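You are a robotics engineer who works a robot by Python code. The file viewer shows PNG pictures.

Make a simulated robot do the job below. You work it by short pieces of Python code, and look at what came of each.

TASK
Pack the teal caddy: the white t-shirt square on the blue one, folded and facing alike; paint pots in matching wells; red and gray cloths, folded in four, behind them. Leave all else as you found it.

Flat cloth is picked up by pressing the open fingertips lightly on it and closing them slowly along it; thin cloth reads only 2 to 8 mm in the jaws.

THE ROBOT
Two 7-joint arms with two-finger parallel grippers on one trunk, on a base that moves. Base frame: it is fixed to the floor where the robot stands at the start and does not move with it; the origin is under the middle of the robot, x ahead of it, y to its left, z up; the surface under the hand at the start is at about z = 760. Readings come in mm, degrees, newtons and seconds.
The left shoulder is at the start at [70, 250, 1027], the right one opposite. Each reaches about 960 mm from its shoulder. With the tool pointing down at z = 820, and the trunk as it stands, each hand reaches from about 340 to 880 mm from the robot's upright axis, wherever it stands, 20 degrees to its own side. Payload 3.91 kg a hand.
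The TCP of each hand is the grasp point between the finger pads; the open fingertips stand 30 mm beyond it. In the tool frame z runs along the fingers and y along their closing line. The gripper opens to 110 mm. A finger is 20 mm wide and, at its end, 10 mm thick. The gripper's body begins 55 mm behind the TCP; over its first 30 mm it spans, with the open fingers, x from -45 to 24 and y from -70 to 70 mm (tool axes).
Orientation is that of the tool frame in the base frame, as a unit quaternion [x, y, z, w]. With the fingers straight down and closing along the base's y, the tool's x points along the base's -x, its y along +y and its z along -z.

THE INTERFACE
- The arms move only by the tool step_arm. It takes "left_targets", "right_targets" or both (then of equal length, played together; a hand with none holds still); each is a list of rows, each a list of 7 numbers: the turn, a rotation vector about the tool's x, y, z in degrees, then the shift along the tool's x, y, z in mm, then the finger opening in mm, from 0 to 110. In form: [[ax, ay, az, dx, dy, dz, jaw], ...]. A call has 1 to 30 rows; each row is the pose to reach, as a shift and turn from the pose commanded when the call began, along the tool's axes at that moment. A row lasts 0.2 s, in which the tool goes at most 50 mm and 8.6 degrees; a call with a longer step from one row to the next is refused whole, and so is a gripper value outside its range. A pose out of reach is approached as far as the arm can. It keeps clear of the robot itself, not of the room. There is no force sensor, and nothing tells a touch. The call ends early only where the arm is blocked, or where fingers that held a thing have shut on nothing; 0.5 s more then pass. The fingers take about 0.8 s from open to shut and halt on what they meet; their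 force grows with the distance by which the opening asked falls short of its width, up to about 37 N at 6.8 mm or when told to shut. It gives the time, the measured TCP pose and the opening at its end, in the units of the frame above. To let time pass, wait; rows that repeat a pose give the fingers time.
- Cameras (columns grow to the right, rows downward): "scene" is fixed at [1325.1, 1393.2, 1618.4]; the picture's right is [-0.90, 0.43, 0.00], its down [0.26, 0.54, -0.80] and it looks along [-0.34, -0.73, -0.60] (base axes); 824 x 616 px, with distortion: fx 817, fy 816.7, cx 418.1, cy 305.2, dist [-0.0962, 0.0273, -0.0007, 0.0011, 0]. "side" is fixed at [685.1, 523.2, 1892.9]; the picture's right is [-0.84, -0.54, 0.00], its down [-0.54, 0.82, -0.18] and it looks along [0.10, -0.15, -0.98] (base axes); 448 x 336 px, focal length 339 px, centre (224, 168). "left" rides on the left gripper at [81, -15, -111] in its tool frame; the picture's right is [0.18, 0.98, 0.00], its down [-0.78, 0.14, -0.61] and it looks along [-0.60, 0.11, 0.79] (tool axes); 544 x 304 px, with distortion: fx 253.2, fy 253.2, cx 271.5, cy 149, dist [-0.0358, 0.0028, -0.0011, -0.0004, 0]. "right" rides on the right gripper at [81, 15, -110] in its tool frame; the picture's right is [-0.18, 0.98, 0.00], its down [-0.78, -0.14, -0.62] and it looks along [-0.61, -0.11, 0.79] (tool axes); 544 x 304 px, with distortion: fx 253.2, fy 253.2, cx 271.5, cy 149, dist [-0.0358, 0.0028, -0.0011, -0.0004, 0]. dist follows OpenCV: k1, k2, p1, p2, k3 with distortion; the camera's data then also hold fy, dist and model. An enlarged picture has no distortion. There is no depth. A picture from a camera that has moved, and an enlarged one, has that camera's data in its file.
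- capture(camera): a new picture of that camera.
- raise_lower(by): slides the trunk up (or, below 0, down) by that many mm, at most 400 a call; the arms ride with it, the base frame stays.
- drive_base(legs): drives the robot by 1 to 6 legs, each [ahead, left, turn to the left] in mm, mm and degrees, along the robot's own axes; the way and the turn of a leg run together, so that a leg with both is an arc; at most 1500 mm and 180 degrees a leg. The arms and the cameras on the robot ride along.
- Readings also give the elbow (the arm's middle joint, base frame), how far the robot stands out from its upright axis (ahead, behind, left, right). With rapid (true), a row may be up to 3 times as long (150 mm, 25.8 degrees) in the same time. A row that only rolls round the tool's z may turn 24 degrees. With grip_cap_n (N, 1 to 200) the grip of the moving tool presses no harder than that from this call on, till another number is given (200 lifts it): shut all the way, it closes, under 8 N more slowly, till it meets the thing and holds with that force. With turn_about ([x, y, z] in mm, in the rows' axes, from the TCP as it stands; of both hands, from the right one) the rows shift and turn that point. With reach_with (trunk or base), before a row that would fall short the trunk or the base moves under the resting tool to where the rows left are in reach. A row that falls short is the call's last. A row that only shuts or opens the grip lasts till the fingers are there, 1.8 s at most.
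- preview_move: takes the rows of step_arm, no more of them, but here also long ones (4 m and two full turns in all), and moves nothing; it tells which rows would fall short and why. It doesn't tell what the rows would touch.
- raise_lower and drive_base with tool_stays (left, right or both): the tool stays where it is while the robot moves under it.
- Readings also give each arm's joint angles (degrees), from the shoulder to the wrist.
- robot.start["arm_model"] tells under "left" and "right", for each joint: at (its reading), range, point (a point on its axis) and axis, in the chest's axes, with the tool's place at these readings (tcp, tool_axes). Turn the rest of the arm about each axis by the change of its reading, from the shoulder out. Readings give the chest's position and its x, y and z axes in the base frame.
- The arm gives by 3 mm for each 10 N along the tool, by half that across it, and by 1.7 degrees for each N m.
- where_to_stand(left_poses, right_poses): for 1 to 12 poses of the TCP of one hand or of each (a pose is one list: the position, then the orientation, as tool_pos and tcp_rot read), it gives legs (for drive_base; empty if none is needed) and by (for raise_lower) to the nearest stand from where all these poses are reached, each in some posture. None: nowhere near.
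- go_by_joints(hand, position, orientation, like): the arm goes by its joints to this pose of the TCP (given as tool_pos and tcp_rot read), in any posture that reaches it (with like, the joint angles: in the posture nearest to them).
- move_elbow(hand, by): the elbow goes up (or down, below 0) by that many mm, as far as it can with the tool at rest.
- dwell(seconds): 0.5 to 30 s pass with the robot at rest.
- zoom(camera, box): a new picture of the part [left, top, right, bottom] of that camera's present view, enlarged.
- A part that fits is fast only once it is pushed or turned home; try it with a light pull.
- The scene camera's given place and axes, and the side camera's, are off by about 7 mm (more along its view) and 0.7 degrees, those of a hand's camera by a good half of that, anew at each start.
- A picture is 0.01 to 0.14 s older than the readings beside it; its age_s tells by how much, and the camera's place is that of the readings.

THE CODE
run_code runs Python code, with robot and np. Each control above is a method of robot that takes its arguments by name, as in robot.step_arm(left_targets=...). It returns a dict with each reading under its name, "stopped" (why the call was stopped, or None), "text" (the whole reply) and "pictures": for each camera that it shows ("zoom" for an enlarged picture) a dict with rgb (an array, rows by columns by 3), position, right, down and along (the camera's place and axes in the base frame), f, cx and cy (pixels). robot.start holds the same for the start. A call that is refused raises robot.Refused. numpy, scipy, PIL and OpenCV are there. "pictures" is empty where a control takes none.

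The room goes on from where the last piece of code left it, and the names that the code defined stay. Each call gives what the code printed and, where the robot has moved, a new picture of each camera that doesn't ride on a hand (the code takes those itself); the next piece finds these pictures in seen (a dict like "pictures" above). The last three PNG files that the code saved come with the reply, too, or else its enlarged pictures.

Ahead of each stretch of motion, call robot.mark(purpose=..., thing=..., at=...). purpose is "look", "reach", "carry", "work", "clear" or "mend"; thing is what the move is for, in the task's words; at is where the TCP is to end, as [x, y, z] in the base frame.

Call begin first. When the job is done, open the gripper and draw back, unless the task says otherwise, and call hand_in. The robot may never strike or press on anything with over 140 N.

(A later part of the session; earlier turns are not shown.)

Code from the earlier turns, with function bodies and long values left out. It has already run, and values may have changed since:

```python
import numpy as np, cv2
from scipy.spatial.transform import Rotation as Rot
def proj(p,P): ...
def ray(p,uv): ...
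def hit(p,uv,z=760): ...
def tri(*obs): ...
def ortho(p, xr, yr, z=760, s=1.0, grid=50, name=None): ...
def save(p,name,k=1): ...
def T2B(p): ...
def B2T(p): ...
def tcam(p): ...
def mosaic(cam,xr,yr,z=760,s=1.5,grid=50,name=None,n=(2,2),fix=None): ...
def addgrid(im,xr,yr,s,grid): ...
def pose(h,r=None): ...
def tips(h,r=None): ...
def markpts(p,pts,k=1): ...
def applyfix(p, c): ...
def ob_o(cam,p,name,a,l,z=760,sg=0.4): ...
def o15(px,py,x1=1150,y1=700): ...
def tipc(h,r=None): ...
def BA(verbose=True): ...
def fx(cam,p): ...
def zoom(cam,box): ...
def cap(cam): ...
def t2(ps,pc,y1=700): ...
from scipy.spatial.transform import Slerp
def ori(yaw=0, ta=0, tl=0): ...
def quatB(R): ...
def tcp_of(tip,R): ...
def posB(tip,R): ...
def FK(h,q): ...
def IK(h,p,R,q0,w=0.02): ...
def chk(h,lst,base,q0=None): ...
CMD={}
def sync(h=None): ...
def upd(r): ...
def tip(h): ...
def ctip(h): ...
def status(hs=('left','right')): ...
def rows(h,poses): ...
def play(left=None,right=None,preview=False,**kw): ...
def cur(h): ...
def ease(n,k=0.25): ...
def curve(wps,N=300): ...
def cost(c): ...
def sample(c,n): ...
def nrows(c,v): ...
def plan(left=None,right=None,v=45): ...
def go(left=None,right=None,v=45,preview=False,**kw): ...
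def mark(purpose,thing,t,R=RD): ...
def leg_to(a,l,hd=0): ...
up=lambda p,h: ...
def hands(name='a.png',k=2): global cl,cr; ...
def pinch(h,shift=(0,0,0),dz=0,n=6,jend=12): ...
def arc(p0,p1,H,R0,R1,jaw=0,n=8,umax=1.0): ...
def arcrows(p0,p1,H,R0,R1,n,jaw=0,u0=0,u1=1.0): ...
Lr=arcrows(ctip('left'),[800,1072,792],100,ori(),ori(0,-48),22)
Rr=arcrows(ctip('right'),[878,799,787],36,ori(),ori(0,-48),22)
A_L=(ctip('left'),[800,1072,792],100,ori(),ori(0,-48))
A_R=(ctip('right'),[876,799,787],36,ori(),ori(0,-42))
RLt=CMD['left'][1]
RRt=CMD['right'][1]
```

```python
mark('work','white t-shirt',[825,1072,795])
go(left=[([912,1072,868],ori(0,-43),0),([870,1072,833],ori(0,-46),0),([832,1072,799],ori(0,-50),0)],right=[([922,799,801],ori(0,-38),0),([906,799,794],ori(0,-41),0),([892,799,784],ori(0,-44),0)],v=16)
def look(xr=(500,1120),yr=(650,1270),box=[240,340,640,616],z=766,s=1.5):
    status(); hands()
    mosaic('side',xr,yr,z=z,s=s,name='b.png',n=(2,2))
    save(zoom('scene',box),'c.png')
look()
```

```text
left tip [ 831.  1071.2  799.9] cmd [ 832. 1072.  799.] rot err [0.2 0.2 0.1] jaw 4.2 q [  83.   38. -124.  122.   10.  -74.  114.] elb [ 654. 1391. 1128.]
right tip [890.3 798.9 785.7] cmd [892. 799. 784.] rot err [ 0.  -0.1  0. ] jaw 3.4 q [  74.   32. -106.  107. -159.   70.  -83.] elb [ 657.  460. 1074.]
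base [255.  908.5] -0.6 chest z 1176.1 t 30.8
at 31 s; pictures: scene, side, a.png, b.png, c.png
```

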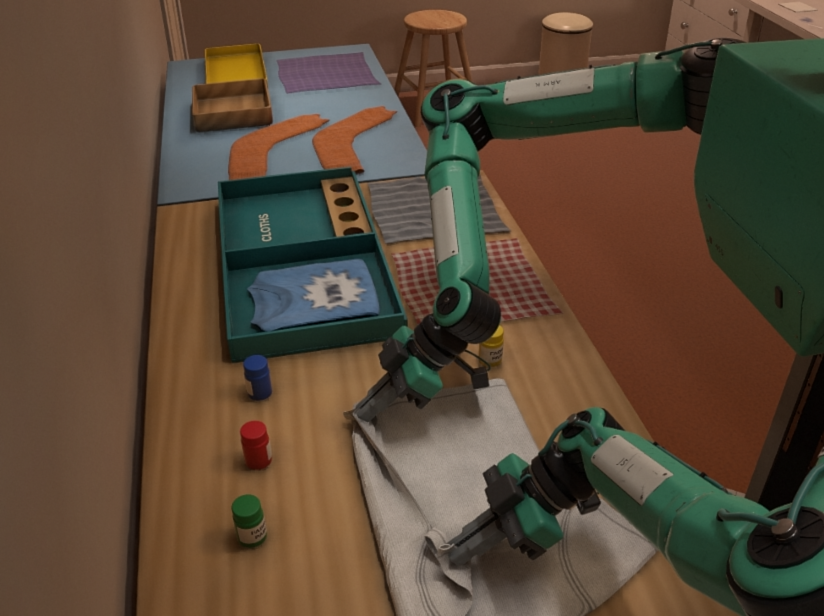

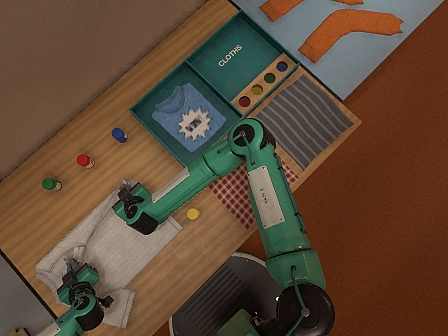

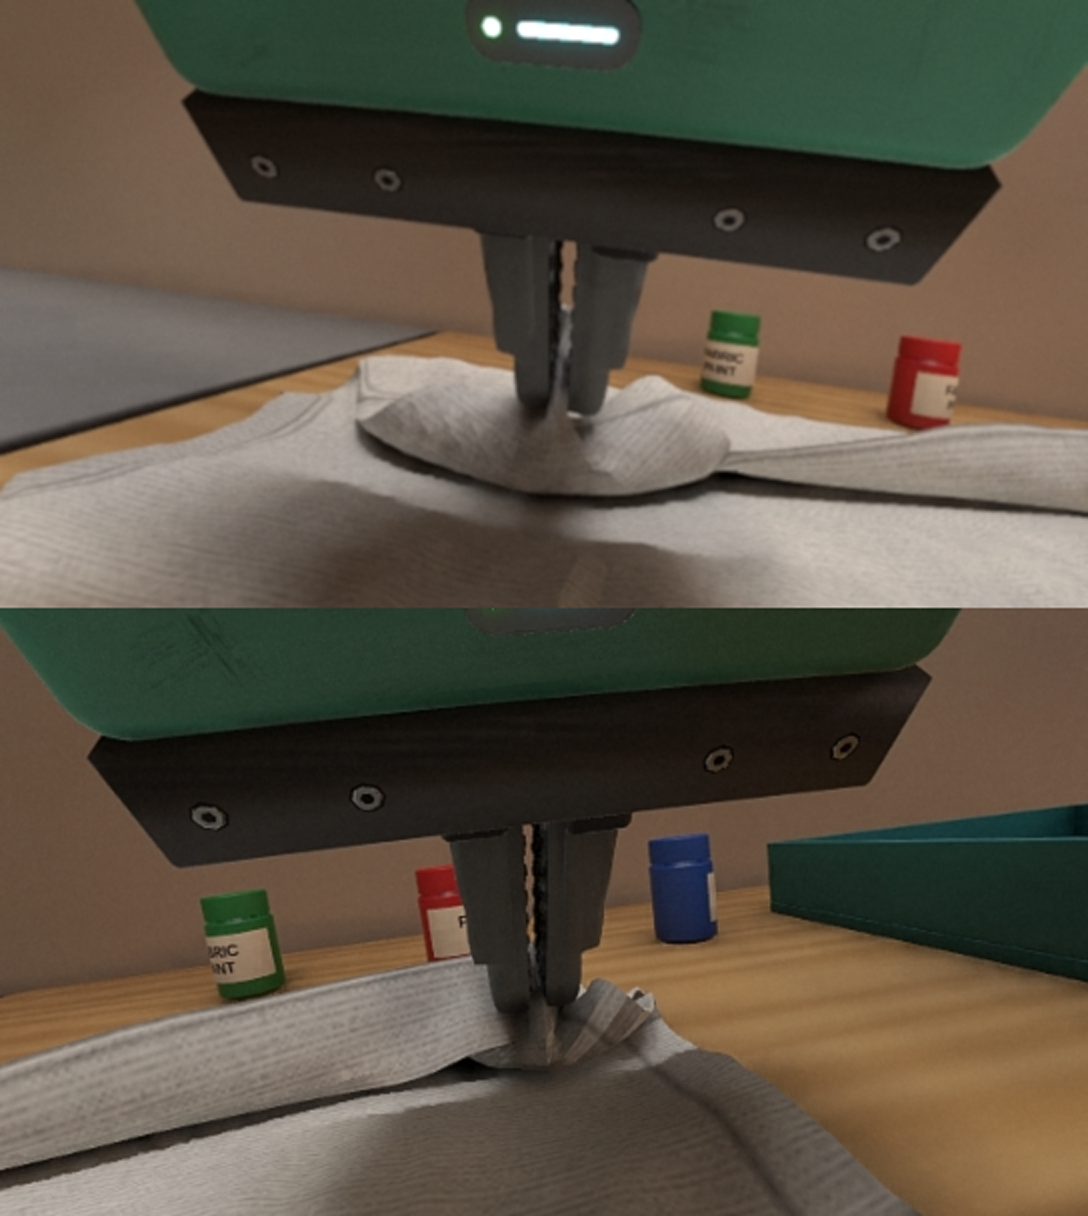

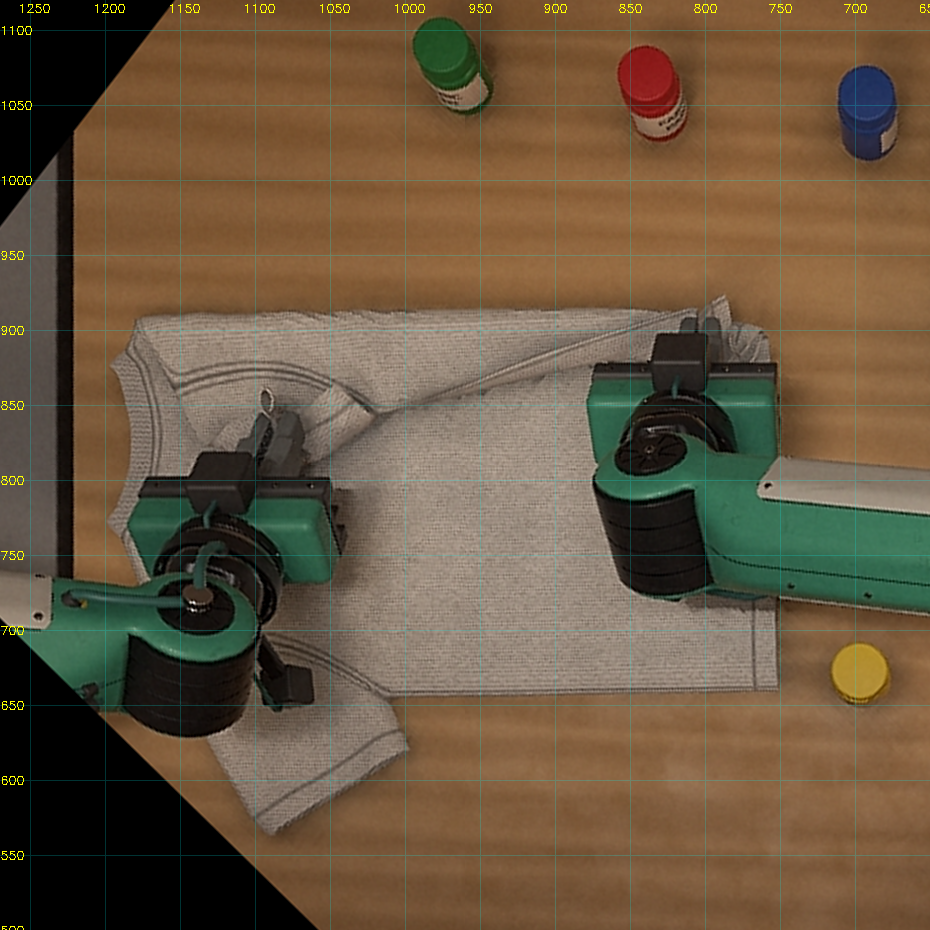

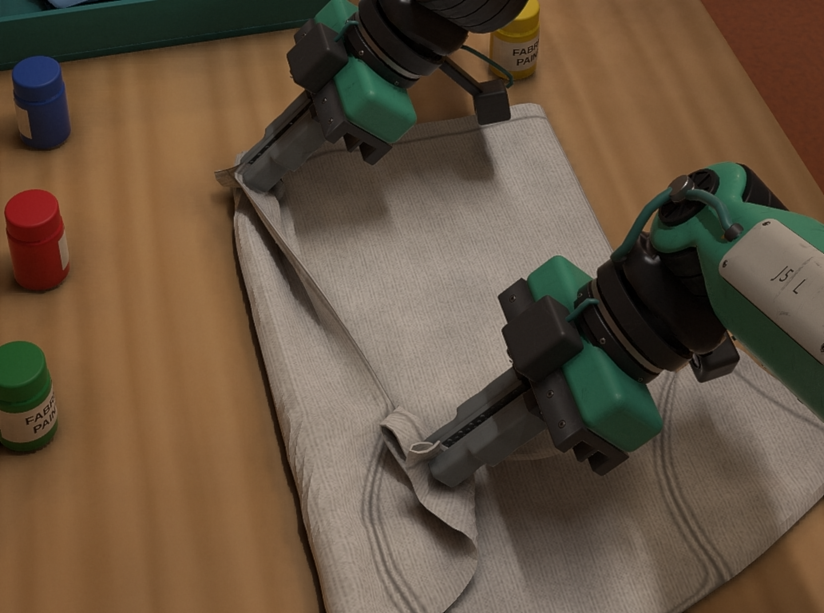

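```python
go(left=[([792,1072,789],ori(0,-53),0)],right=[([866,799,781],ori(0,-45),0)],v=10)
look()
```

```text
left tip [ 790.6 1071.2  790.1] cmd [ 792. 1072.  789.] rot err [-0.2  0.4 -0.1] jaw 4.2 q [  76.   40. -122.  126.    1.  -80.  114.] elb [ 638. 1401. 1092.]
right tip [864.5 797.7 781.9] cmd [866. 799. 781.] rot err [-0.1  0.1 -0. ] jaw 3.4 q [  72.   33. -108.  111. -162.   73.  -80.] elb [ 652.  454. 1067.]
base [255.  908.5] -0.6 chest z 1176.7 t 33.0
at 33 s; pictures: scene, side, a.png, b.png, c.png
```

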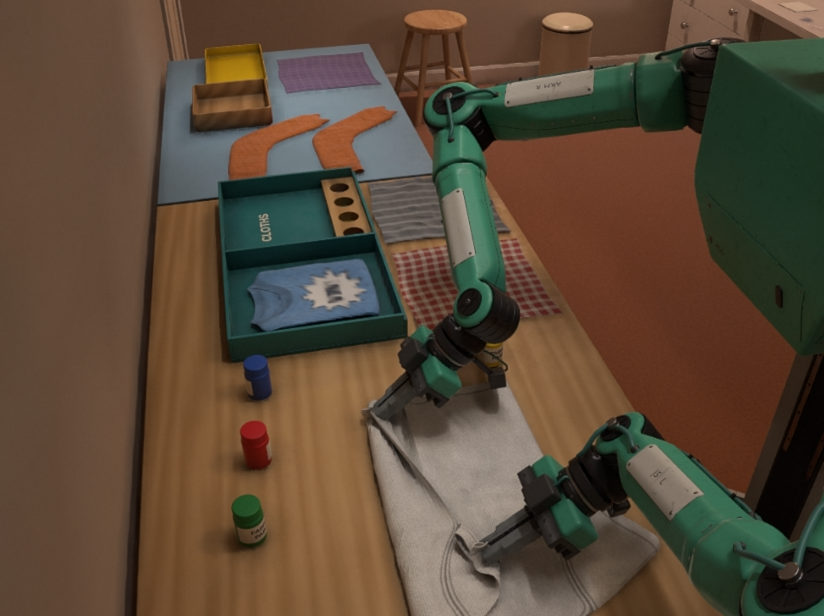

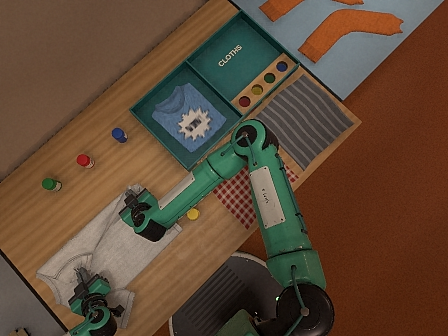

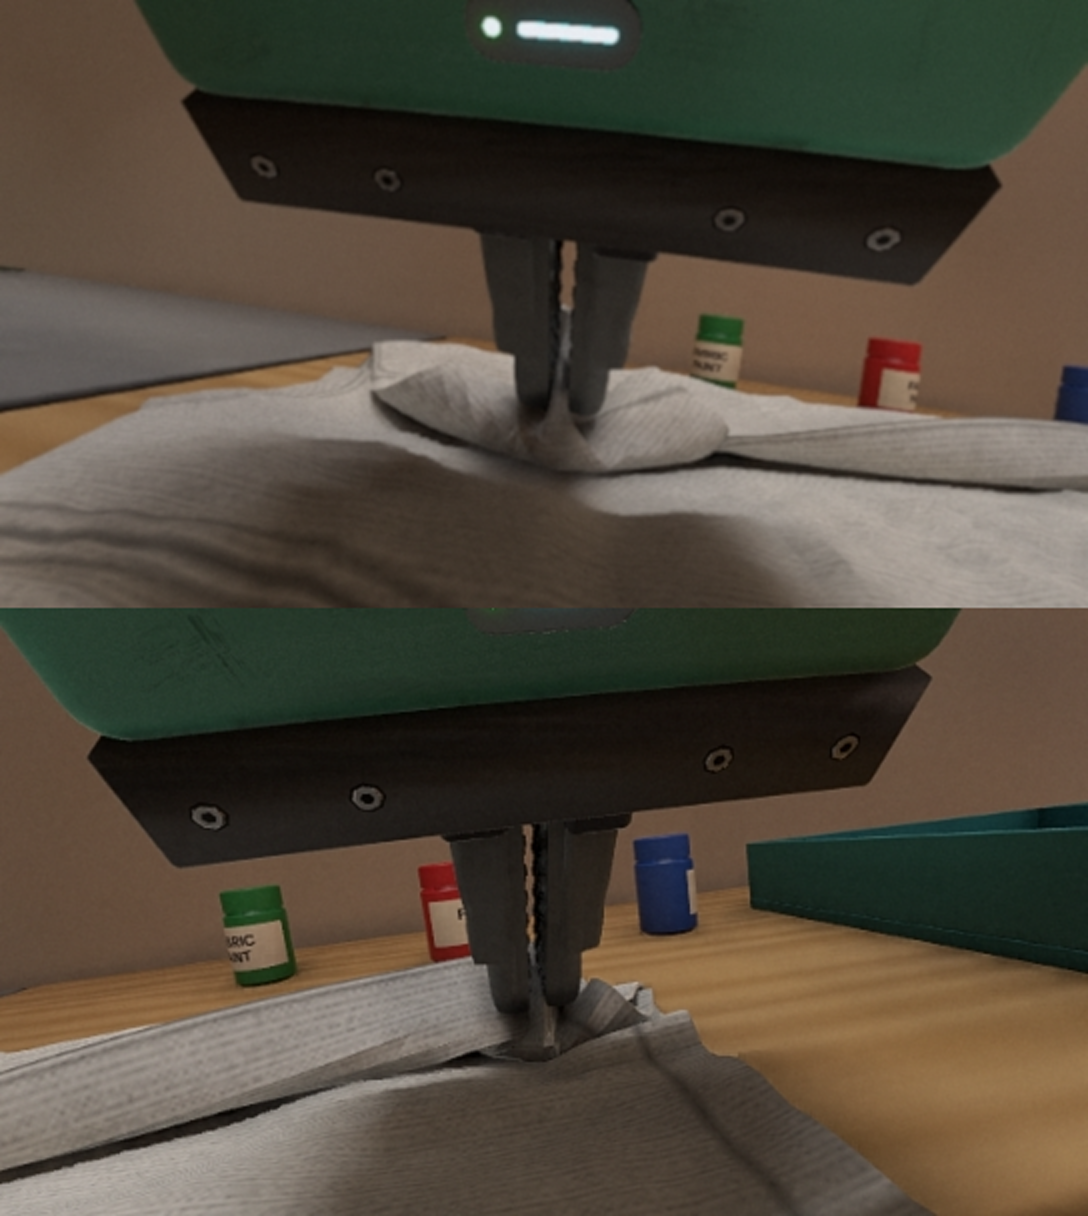

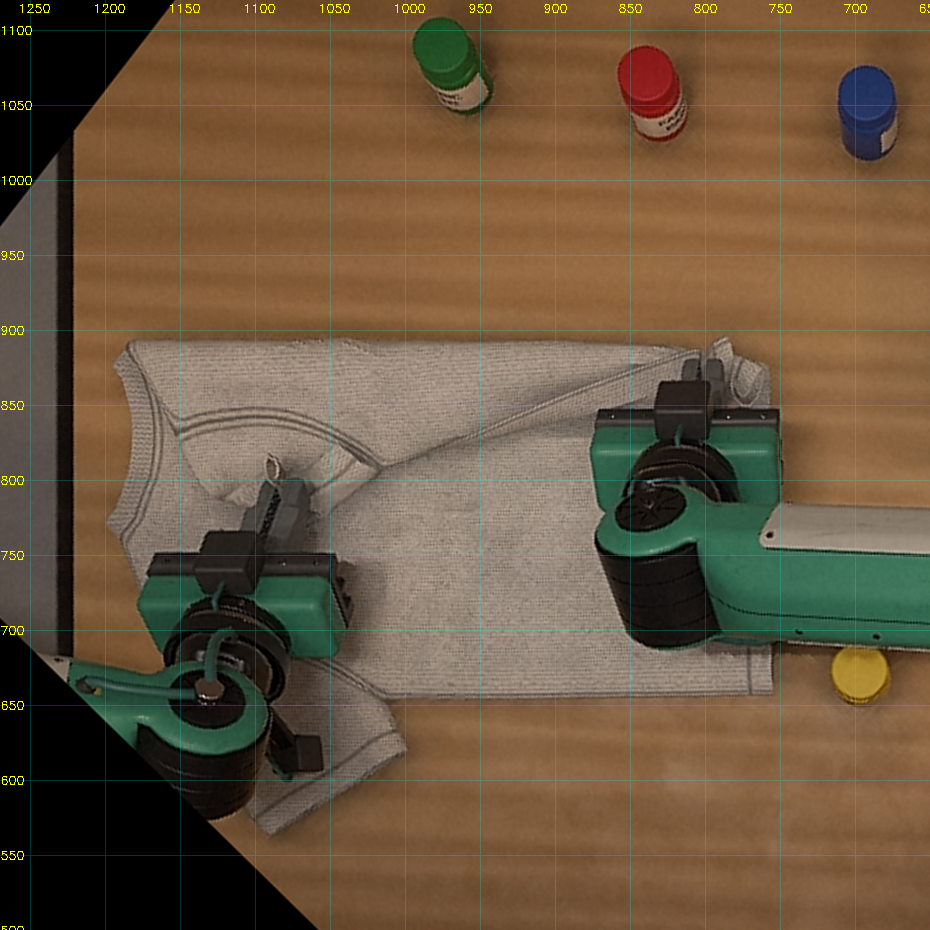

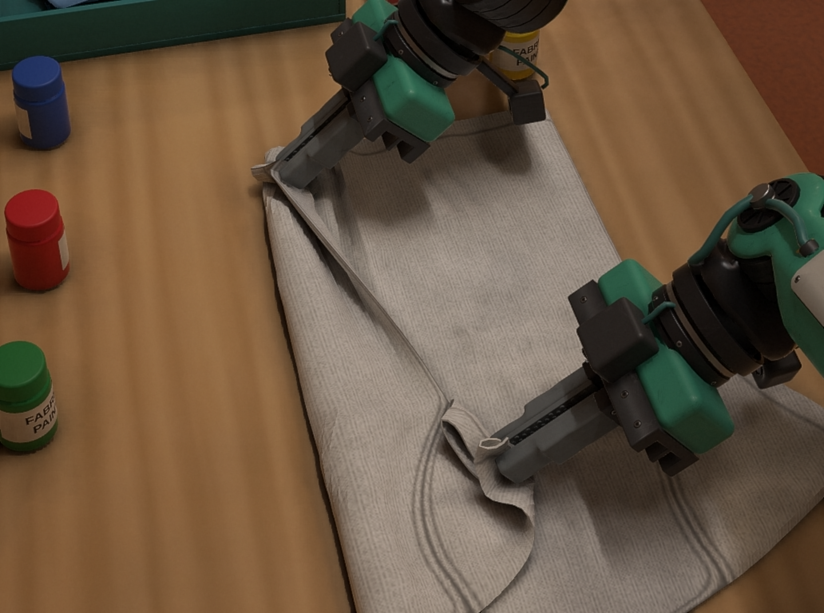

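```python
mark('mend','white t-shirt',[834,1072,800])
P1=plan(left=[([845,1072,845],ori(0,-49),0),([900,1072,888],ori(0,-45),0),([944,1072,880],ori(0,-41),0)],right=[([890,799,803],ori(0,-43),0),([918,799,810],ori(0,-40),0),([948,799,802],ori(0,-36),0)],v=22)
play(**P1)
go(left=[([912,1072,867],ori(0,-43),0),([870,1072,832],ori(0,-47),0),([836,1072,800],ori(0,-53),0)],right=[([926,799,801],ori(0,-38),0),([906,799,795],ori(0,-41),0),([890,799,787],ori(0,-45),0)],v=16)
look()
```

```text
left tip [ 834.5 1071.2  801.4] cmd [ 836. 1072.  800.] rot err [-0.1 -0.   0.2] jaw 4.2 q [  79.   40. -120.  121.    5.  -76.  112.] elb [ 642. 1400. 1105.]
right tip [888.3 798.1 788. ] cmd [890. 799. 787.] rot err [0.  0.2 0.1] jaw 3.4 q [  74.   32. -107.  108. -160.   70.  -82.] elb [ 657.  457. 1076.]
base [255.  908.5] -0.6 chest z 1176.2 t 38.6
at 39 s; pictures: scene, side, a.png, b.png, c.png
```

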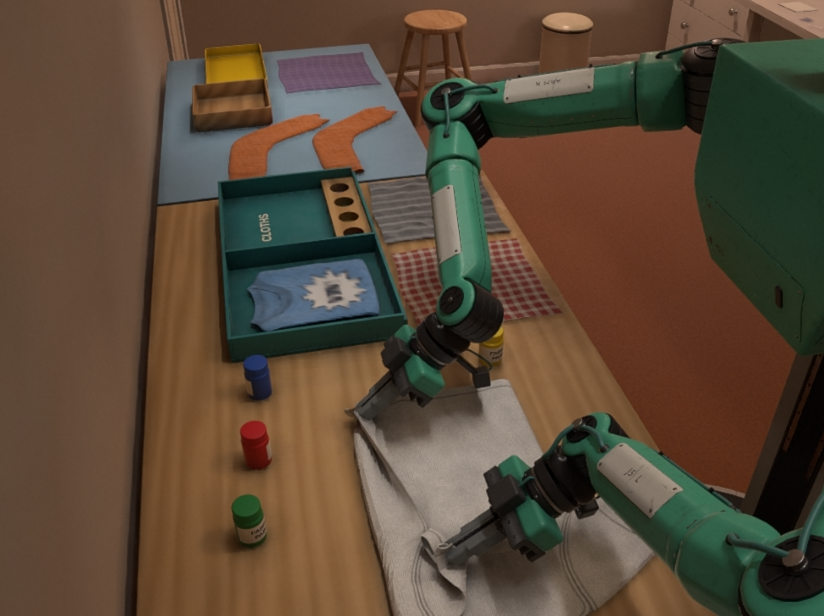

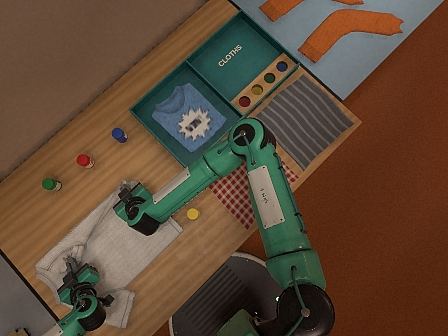

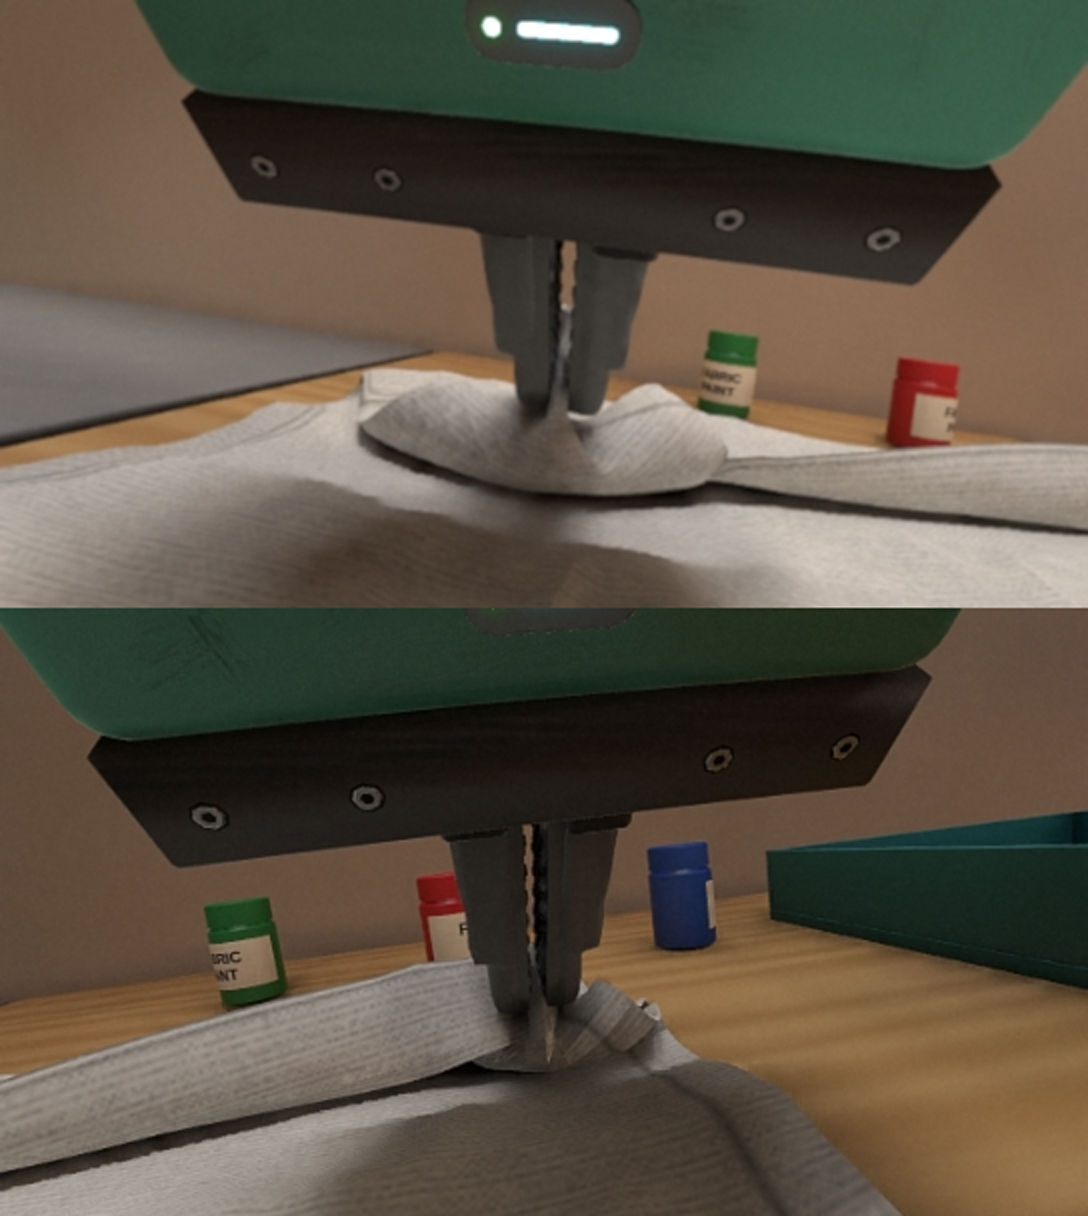

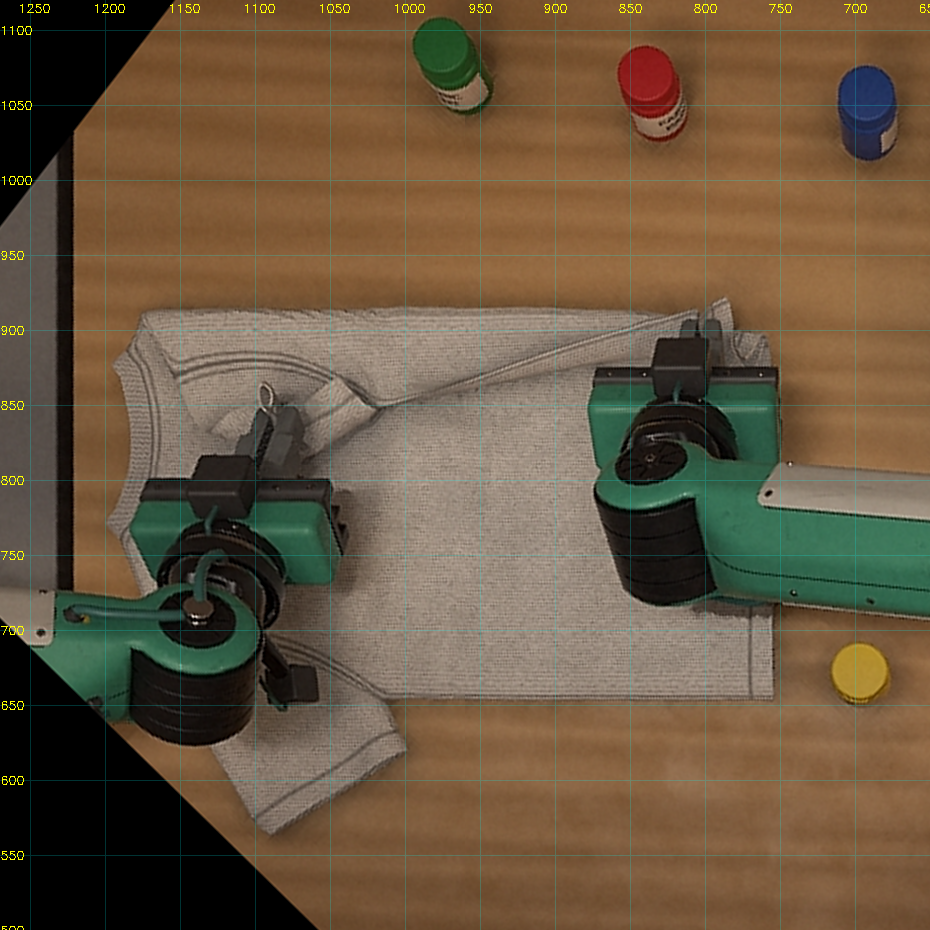

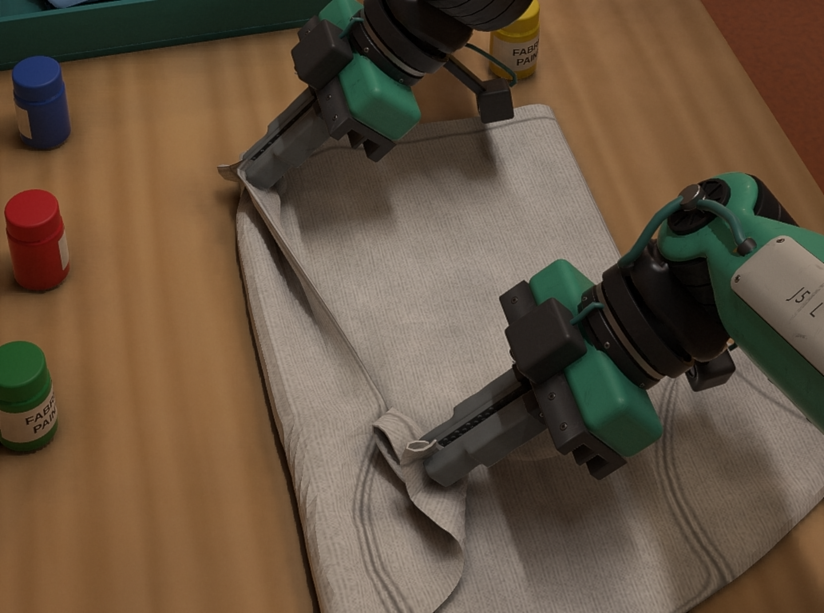

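```python
mark('clear','white t-shirt',[735,1072,850])
def hold(h,j,n): 
    t,R,_=cur(h); return [(t,R,j)]*n
play(left=hold('left',36,2),right=hold('right',36,2))
go(left=[([790,1072,806],ori(0,-50),40),([715,1072,845],ori(0,-30),44)],right=[([845,799,795],ori(0,-42),40),([765,799,845],ori(0,-22),44)],v=24)
look()
```

```text
left tip [ 713.4 1070.6  846.2] cmd [ 715. 1072.  845.] rot err [-0.1  0.  -0.2] jaw 42.2 q [  87.   44. -116.  138.   36.  -80.  105.] elb [ 632. 1422. 1151.]
right tip [763.7 797.9 846.2] cmd [765. 799. 845.] rot err [ 0.2 -0.1  0.2] jaw 43.4 q [  81.   36. -101.  124. -128.   80.  -87.] elb [ 652.  433. 1119.]
base [255.  908.5] -0.6 chest z 1176.5 t 46.3
at 46 s; pictures: scene, side, a.png, b.png, c.png
```

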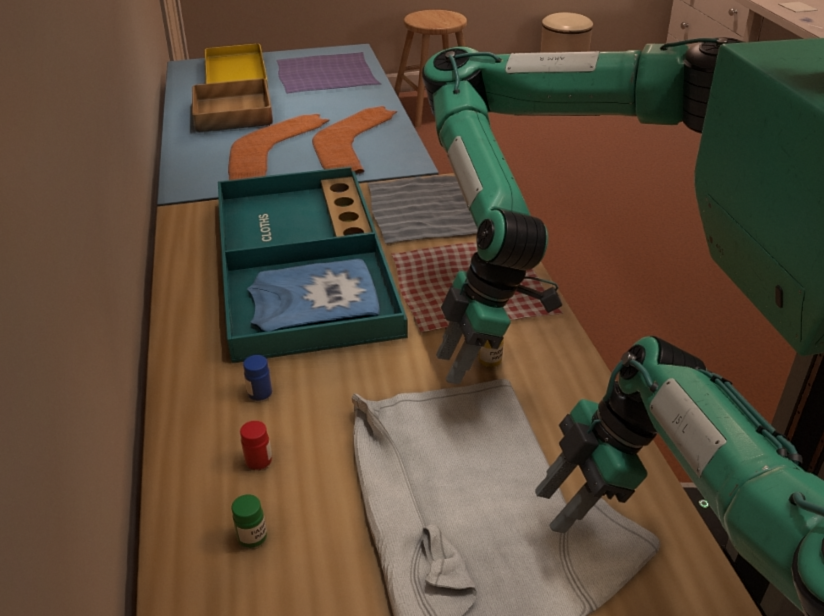

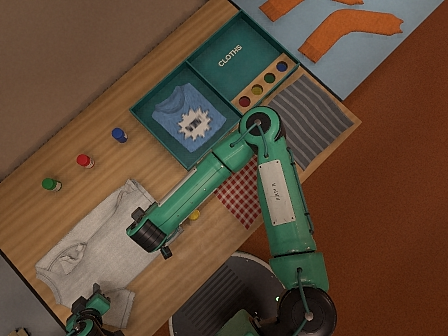

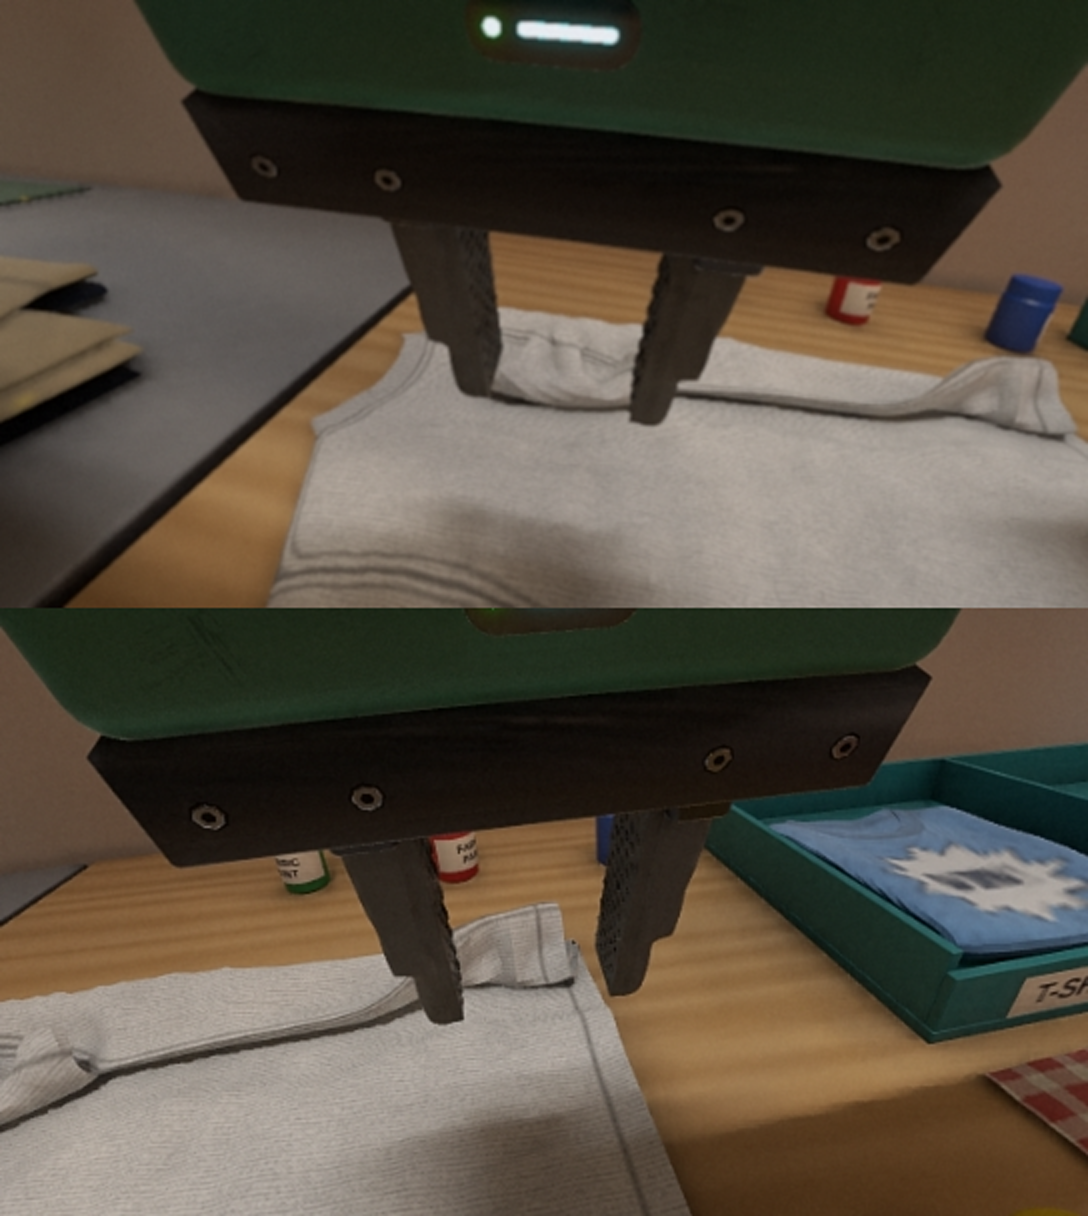

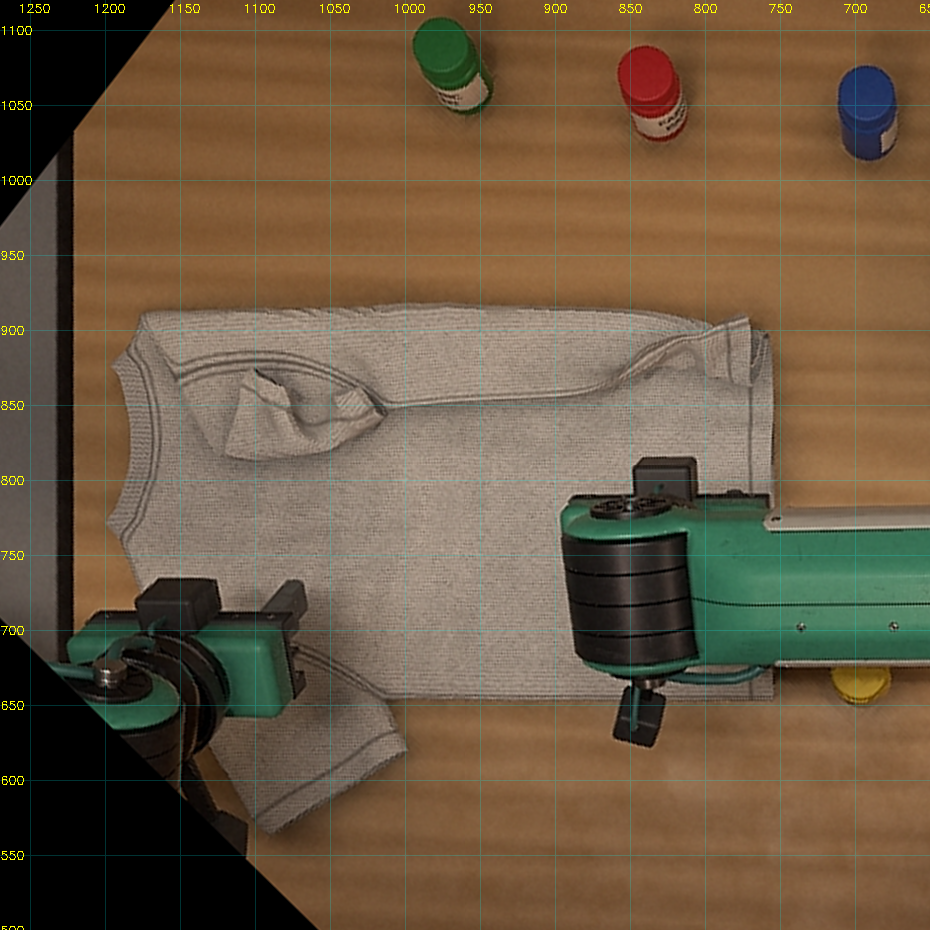

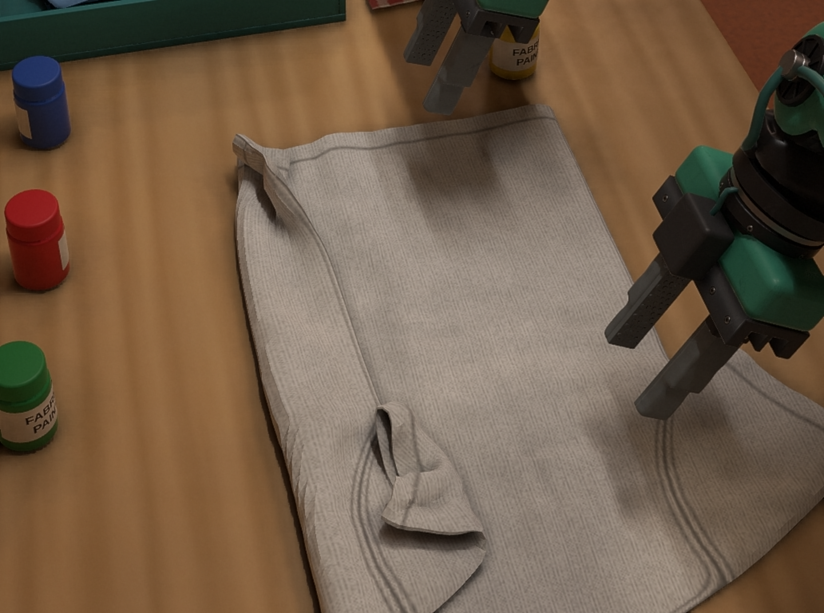

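```python
s1=zoom('scene',[325,380,425,455]); s2=zoom('scene',[395,515,515,605])
d1=zoom('side',[100,165,170,218]); d2=zoom('side',[35,230,110,286])
save(np.hstack([s1['rgb'],s2['rgb']]),'a.png')
save(np.hstack([cv2.resize(d1['rgb'],None,fx=1.8,fy=1.8,interpolation=cv2.INTER_CUBIC),cv2.resize(d2['rgb'],None,fx=1.8,fy=1.8,interpolation=cv2.INTER_CUBIC)]),'b.png')
r1=zoom('right',[235,95,355,162]); l1=zoom('left',[200,80,320,147])
save(np.vstack([r1['rgb'][::-1,::-1],l1['rgb'][::-1,::-1]]),'c.png',1.8)
print(s1['rgb'].shape,d1['rgb'].shape,d2['rgb'].shape)
```

```text
(613, 824, 3) (336, 448, 3) (336, 448, 3)
at 46 s; pictures: a.png, b.png, c.png
```

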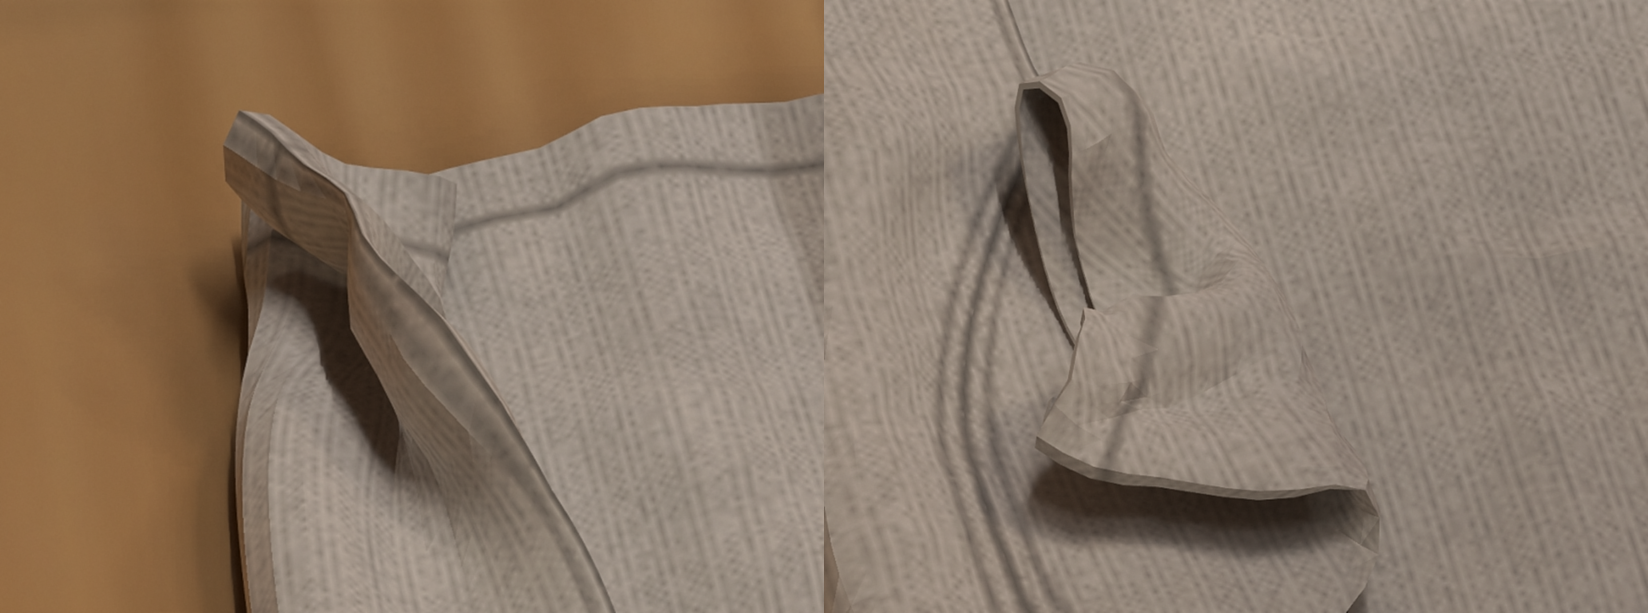

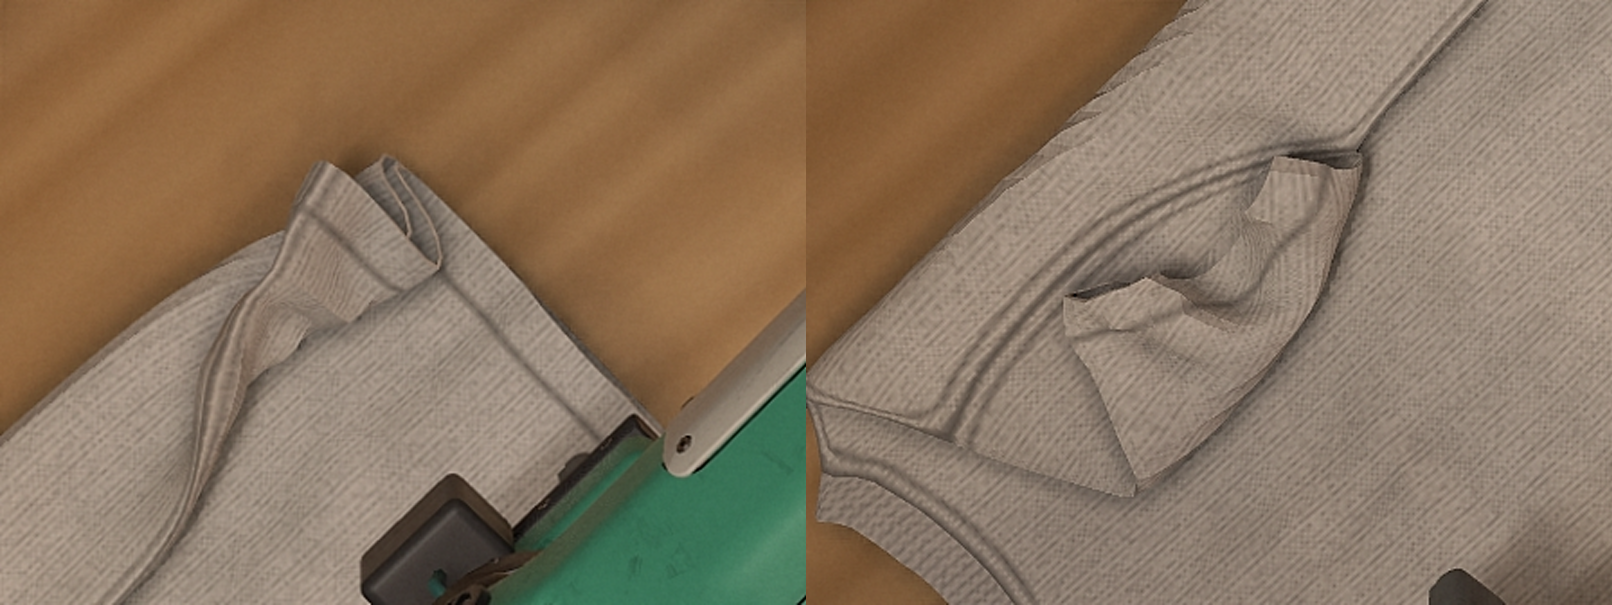

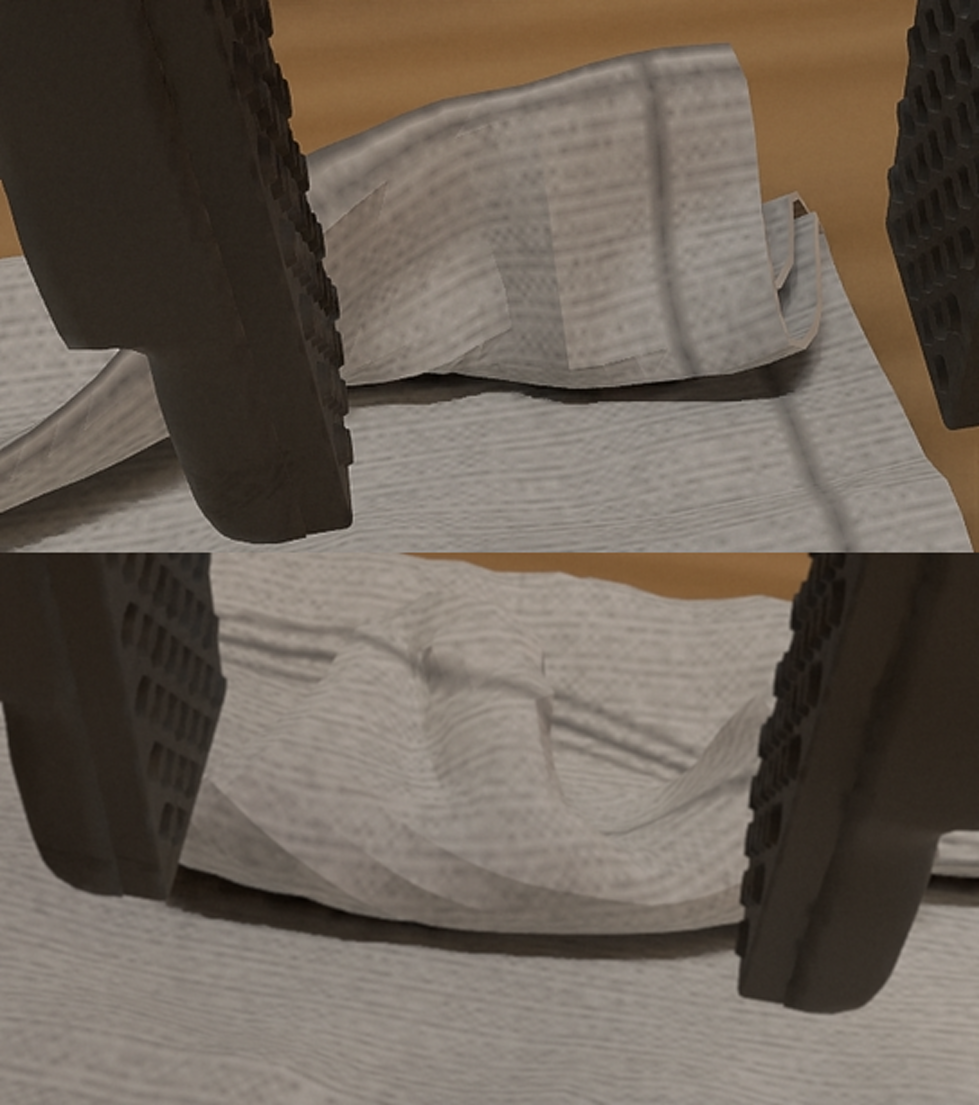

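```python
f=lambda x,y,o=0:((x-o)/1.8,y/1.8)
print('hem tip',tri((s1,(240,112)),(d1,f(322,162))))
print('hem bulge',tri((s1,(455,182)),(d1,f(440,268))))
print('hem fold',tri((s1,(245,203)),(d1,f(386,156))))
print('sl tip',tri((s2,(213,440)),(d2,f(1064,298,806))))
print('sl tip2',tri((s2,(262,312)),(d2,f(1148,278,806))))
print('sl bulge',tri((s2,(552,520)),(d2,f(1135,493,806))))
print('sl low',tri((s2,(205,83)),(d2,f(1275,157,806))))
print('pit',tri((s2,(212,75)),(d2,f(1352,143,806))))
```

```text
hem tip (array([897.1, 769. , 805.5]), [array([-0.1, -0. ]), array([0., 0.])])
hem bulge (array([858.3, 767.8, 778.9]), [array([1.7, 0.4]), array([-0.3, -0.6])])
hem fold (array([895.8, 757.7, 772.5]), [array([1. , 0.3]), array([-0.2, -0.3])])
sl tip (array([ 866.4, 1091. ,  794.8]), [array([3.5, 0.7]), array([-0.4, -1.1])])
sl tip2 (array([ 852.6, 1069. ,  797.2]), [array([1.6, 0.3]), array([-0.2, -0.5])])
sl bulge (array([ 811.3, 1114.5,  786.8]), [array([4.5, 0.9]), array([-0.4, -1.5])])
sl low (array([ 851.9, 1019.5,  799.3]), [array([-1.6, -0.3]), array([0.2, 0.5])])
pit (array([ 845.4, 1005.6,  781.8]), [array([8.1, 1.7]), array([-1. , -2.7])])
at 46 s; pictures: none, as the robot has not moved
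```

```python
mark('mend','white t-shirt',[750,1063,782])
go(left=[([830,1065,845],ori(0,-5),36),([888,1063,818],ori(0,10),34),([896,1063,786],ori(0,12),34)],right=[([860,797,850],ori(0,-3),32),([918,797,825],ori(0,10),28),([924,797,785],ori(0,12),28)],v=40)
go(left=[([830,1063,785],ori(0,10),34),([785,1063,783],ori(0,0),34),([752,1063,780],ori(0,-12),34)],right=[([875,797,785],ori(0,8),28),([845,797,783],ori(0,-3),28),([822,797,778],ori(0,-12),28)],v=14)
look()
```

```text
left tip [ 750.6 1062.1  781.3] cmd [ 752. 1063.  780.] rot err [-0.   0.2  0.1] jaw 33.2 q [  86.   40. -116.  120.   59.  -67.   90.] elb [ 651. 1398. 1146.]
right tip [820.4 795.7 779.3] cmd [822. 797. 778.] rot err [ 0.  -0.   0.1] jaw 29.1 q [  78.   33. -102.  105. -118.   72. -101.] elb [ 662.  456. 1098.]
base [255.  908.5] -0.6 chest z 1176.7 t 52.4
at 52 s; pictures: scene, side, a.png, b.png, c.png
```

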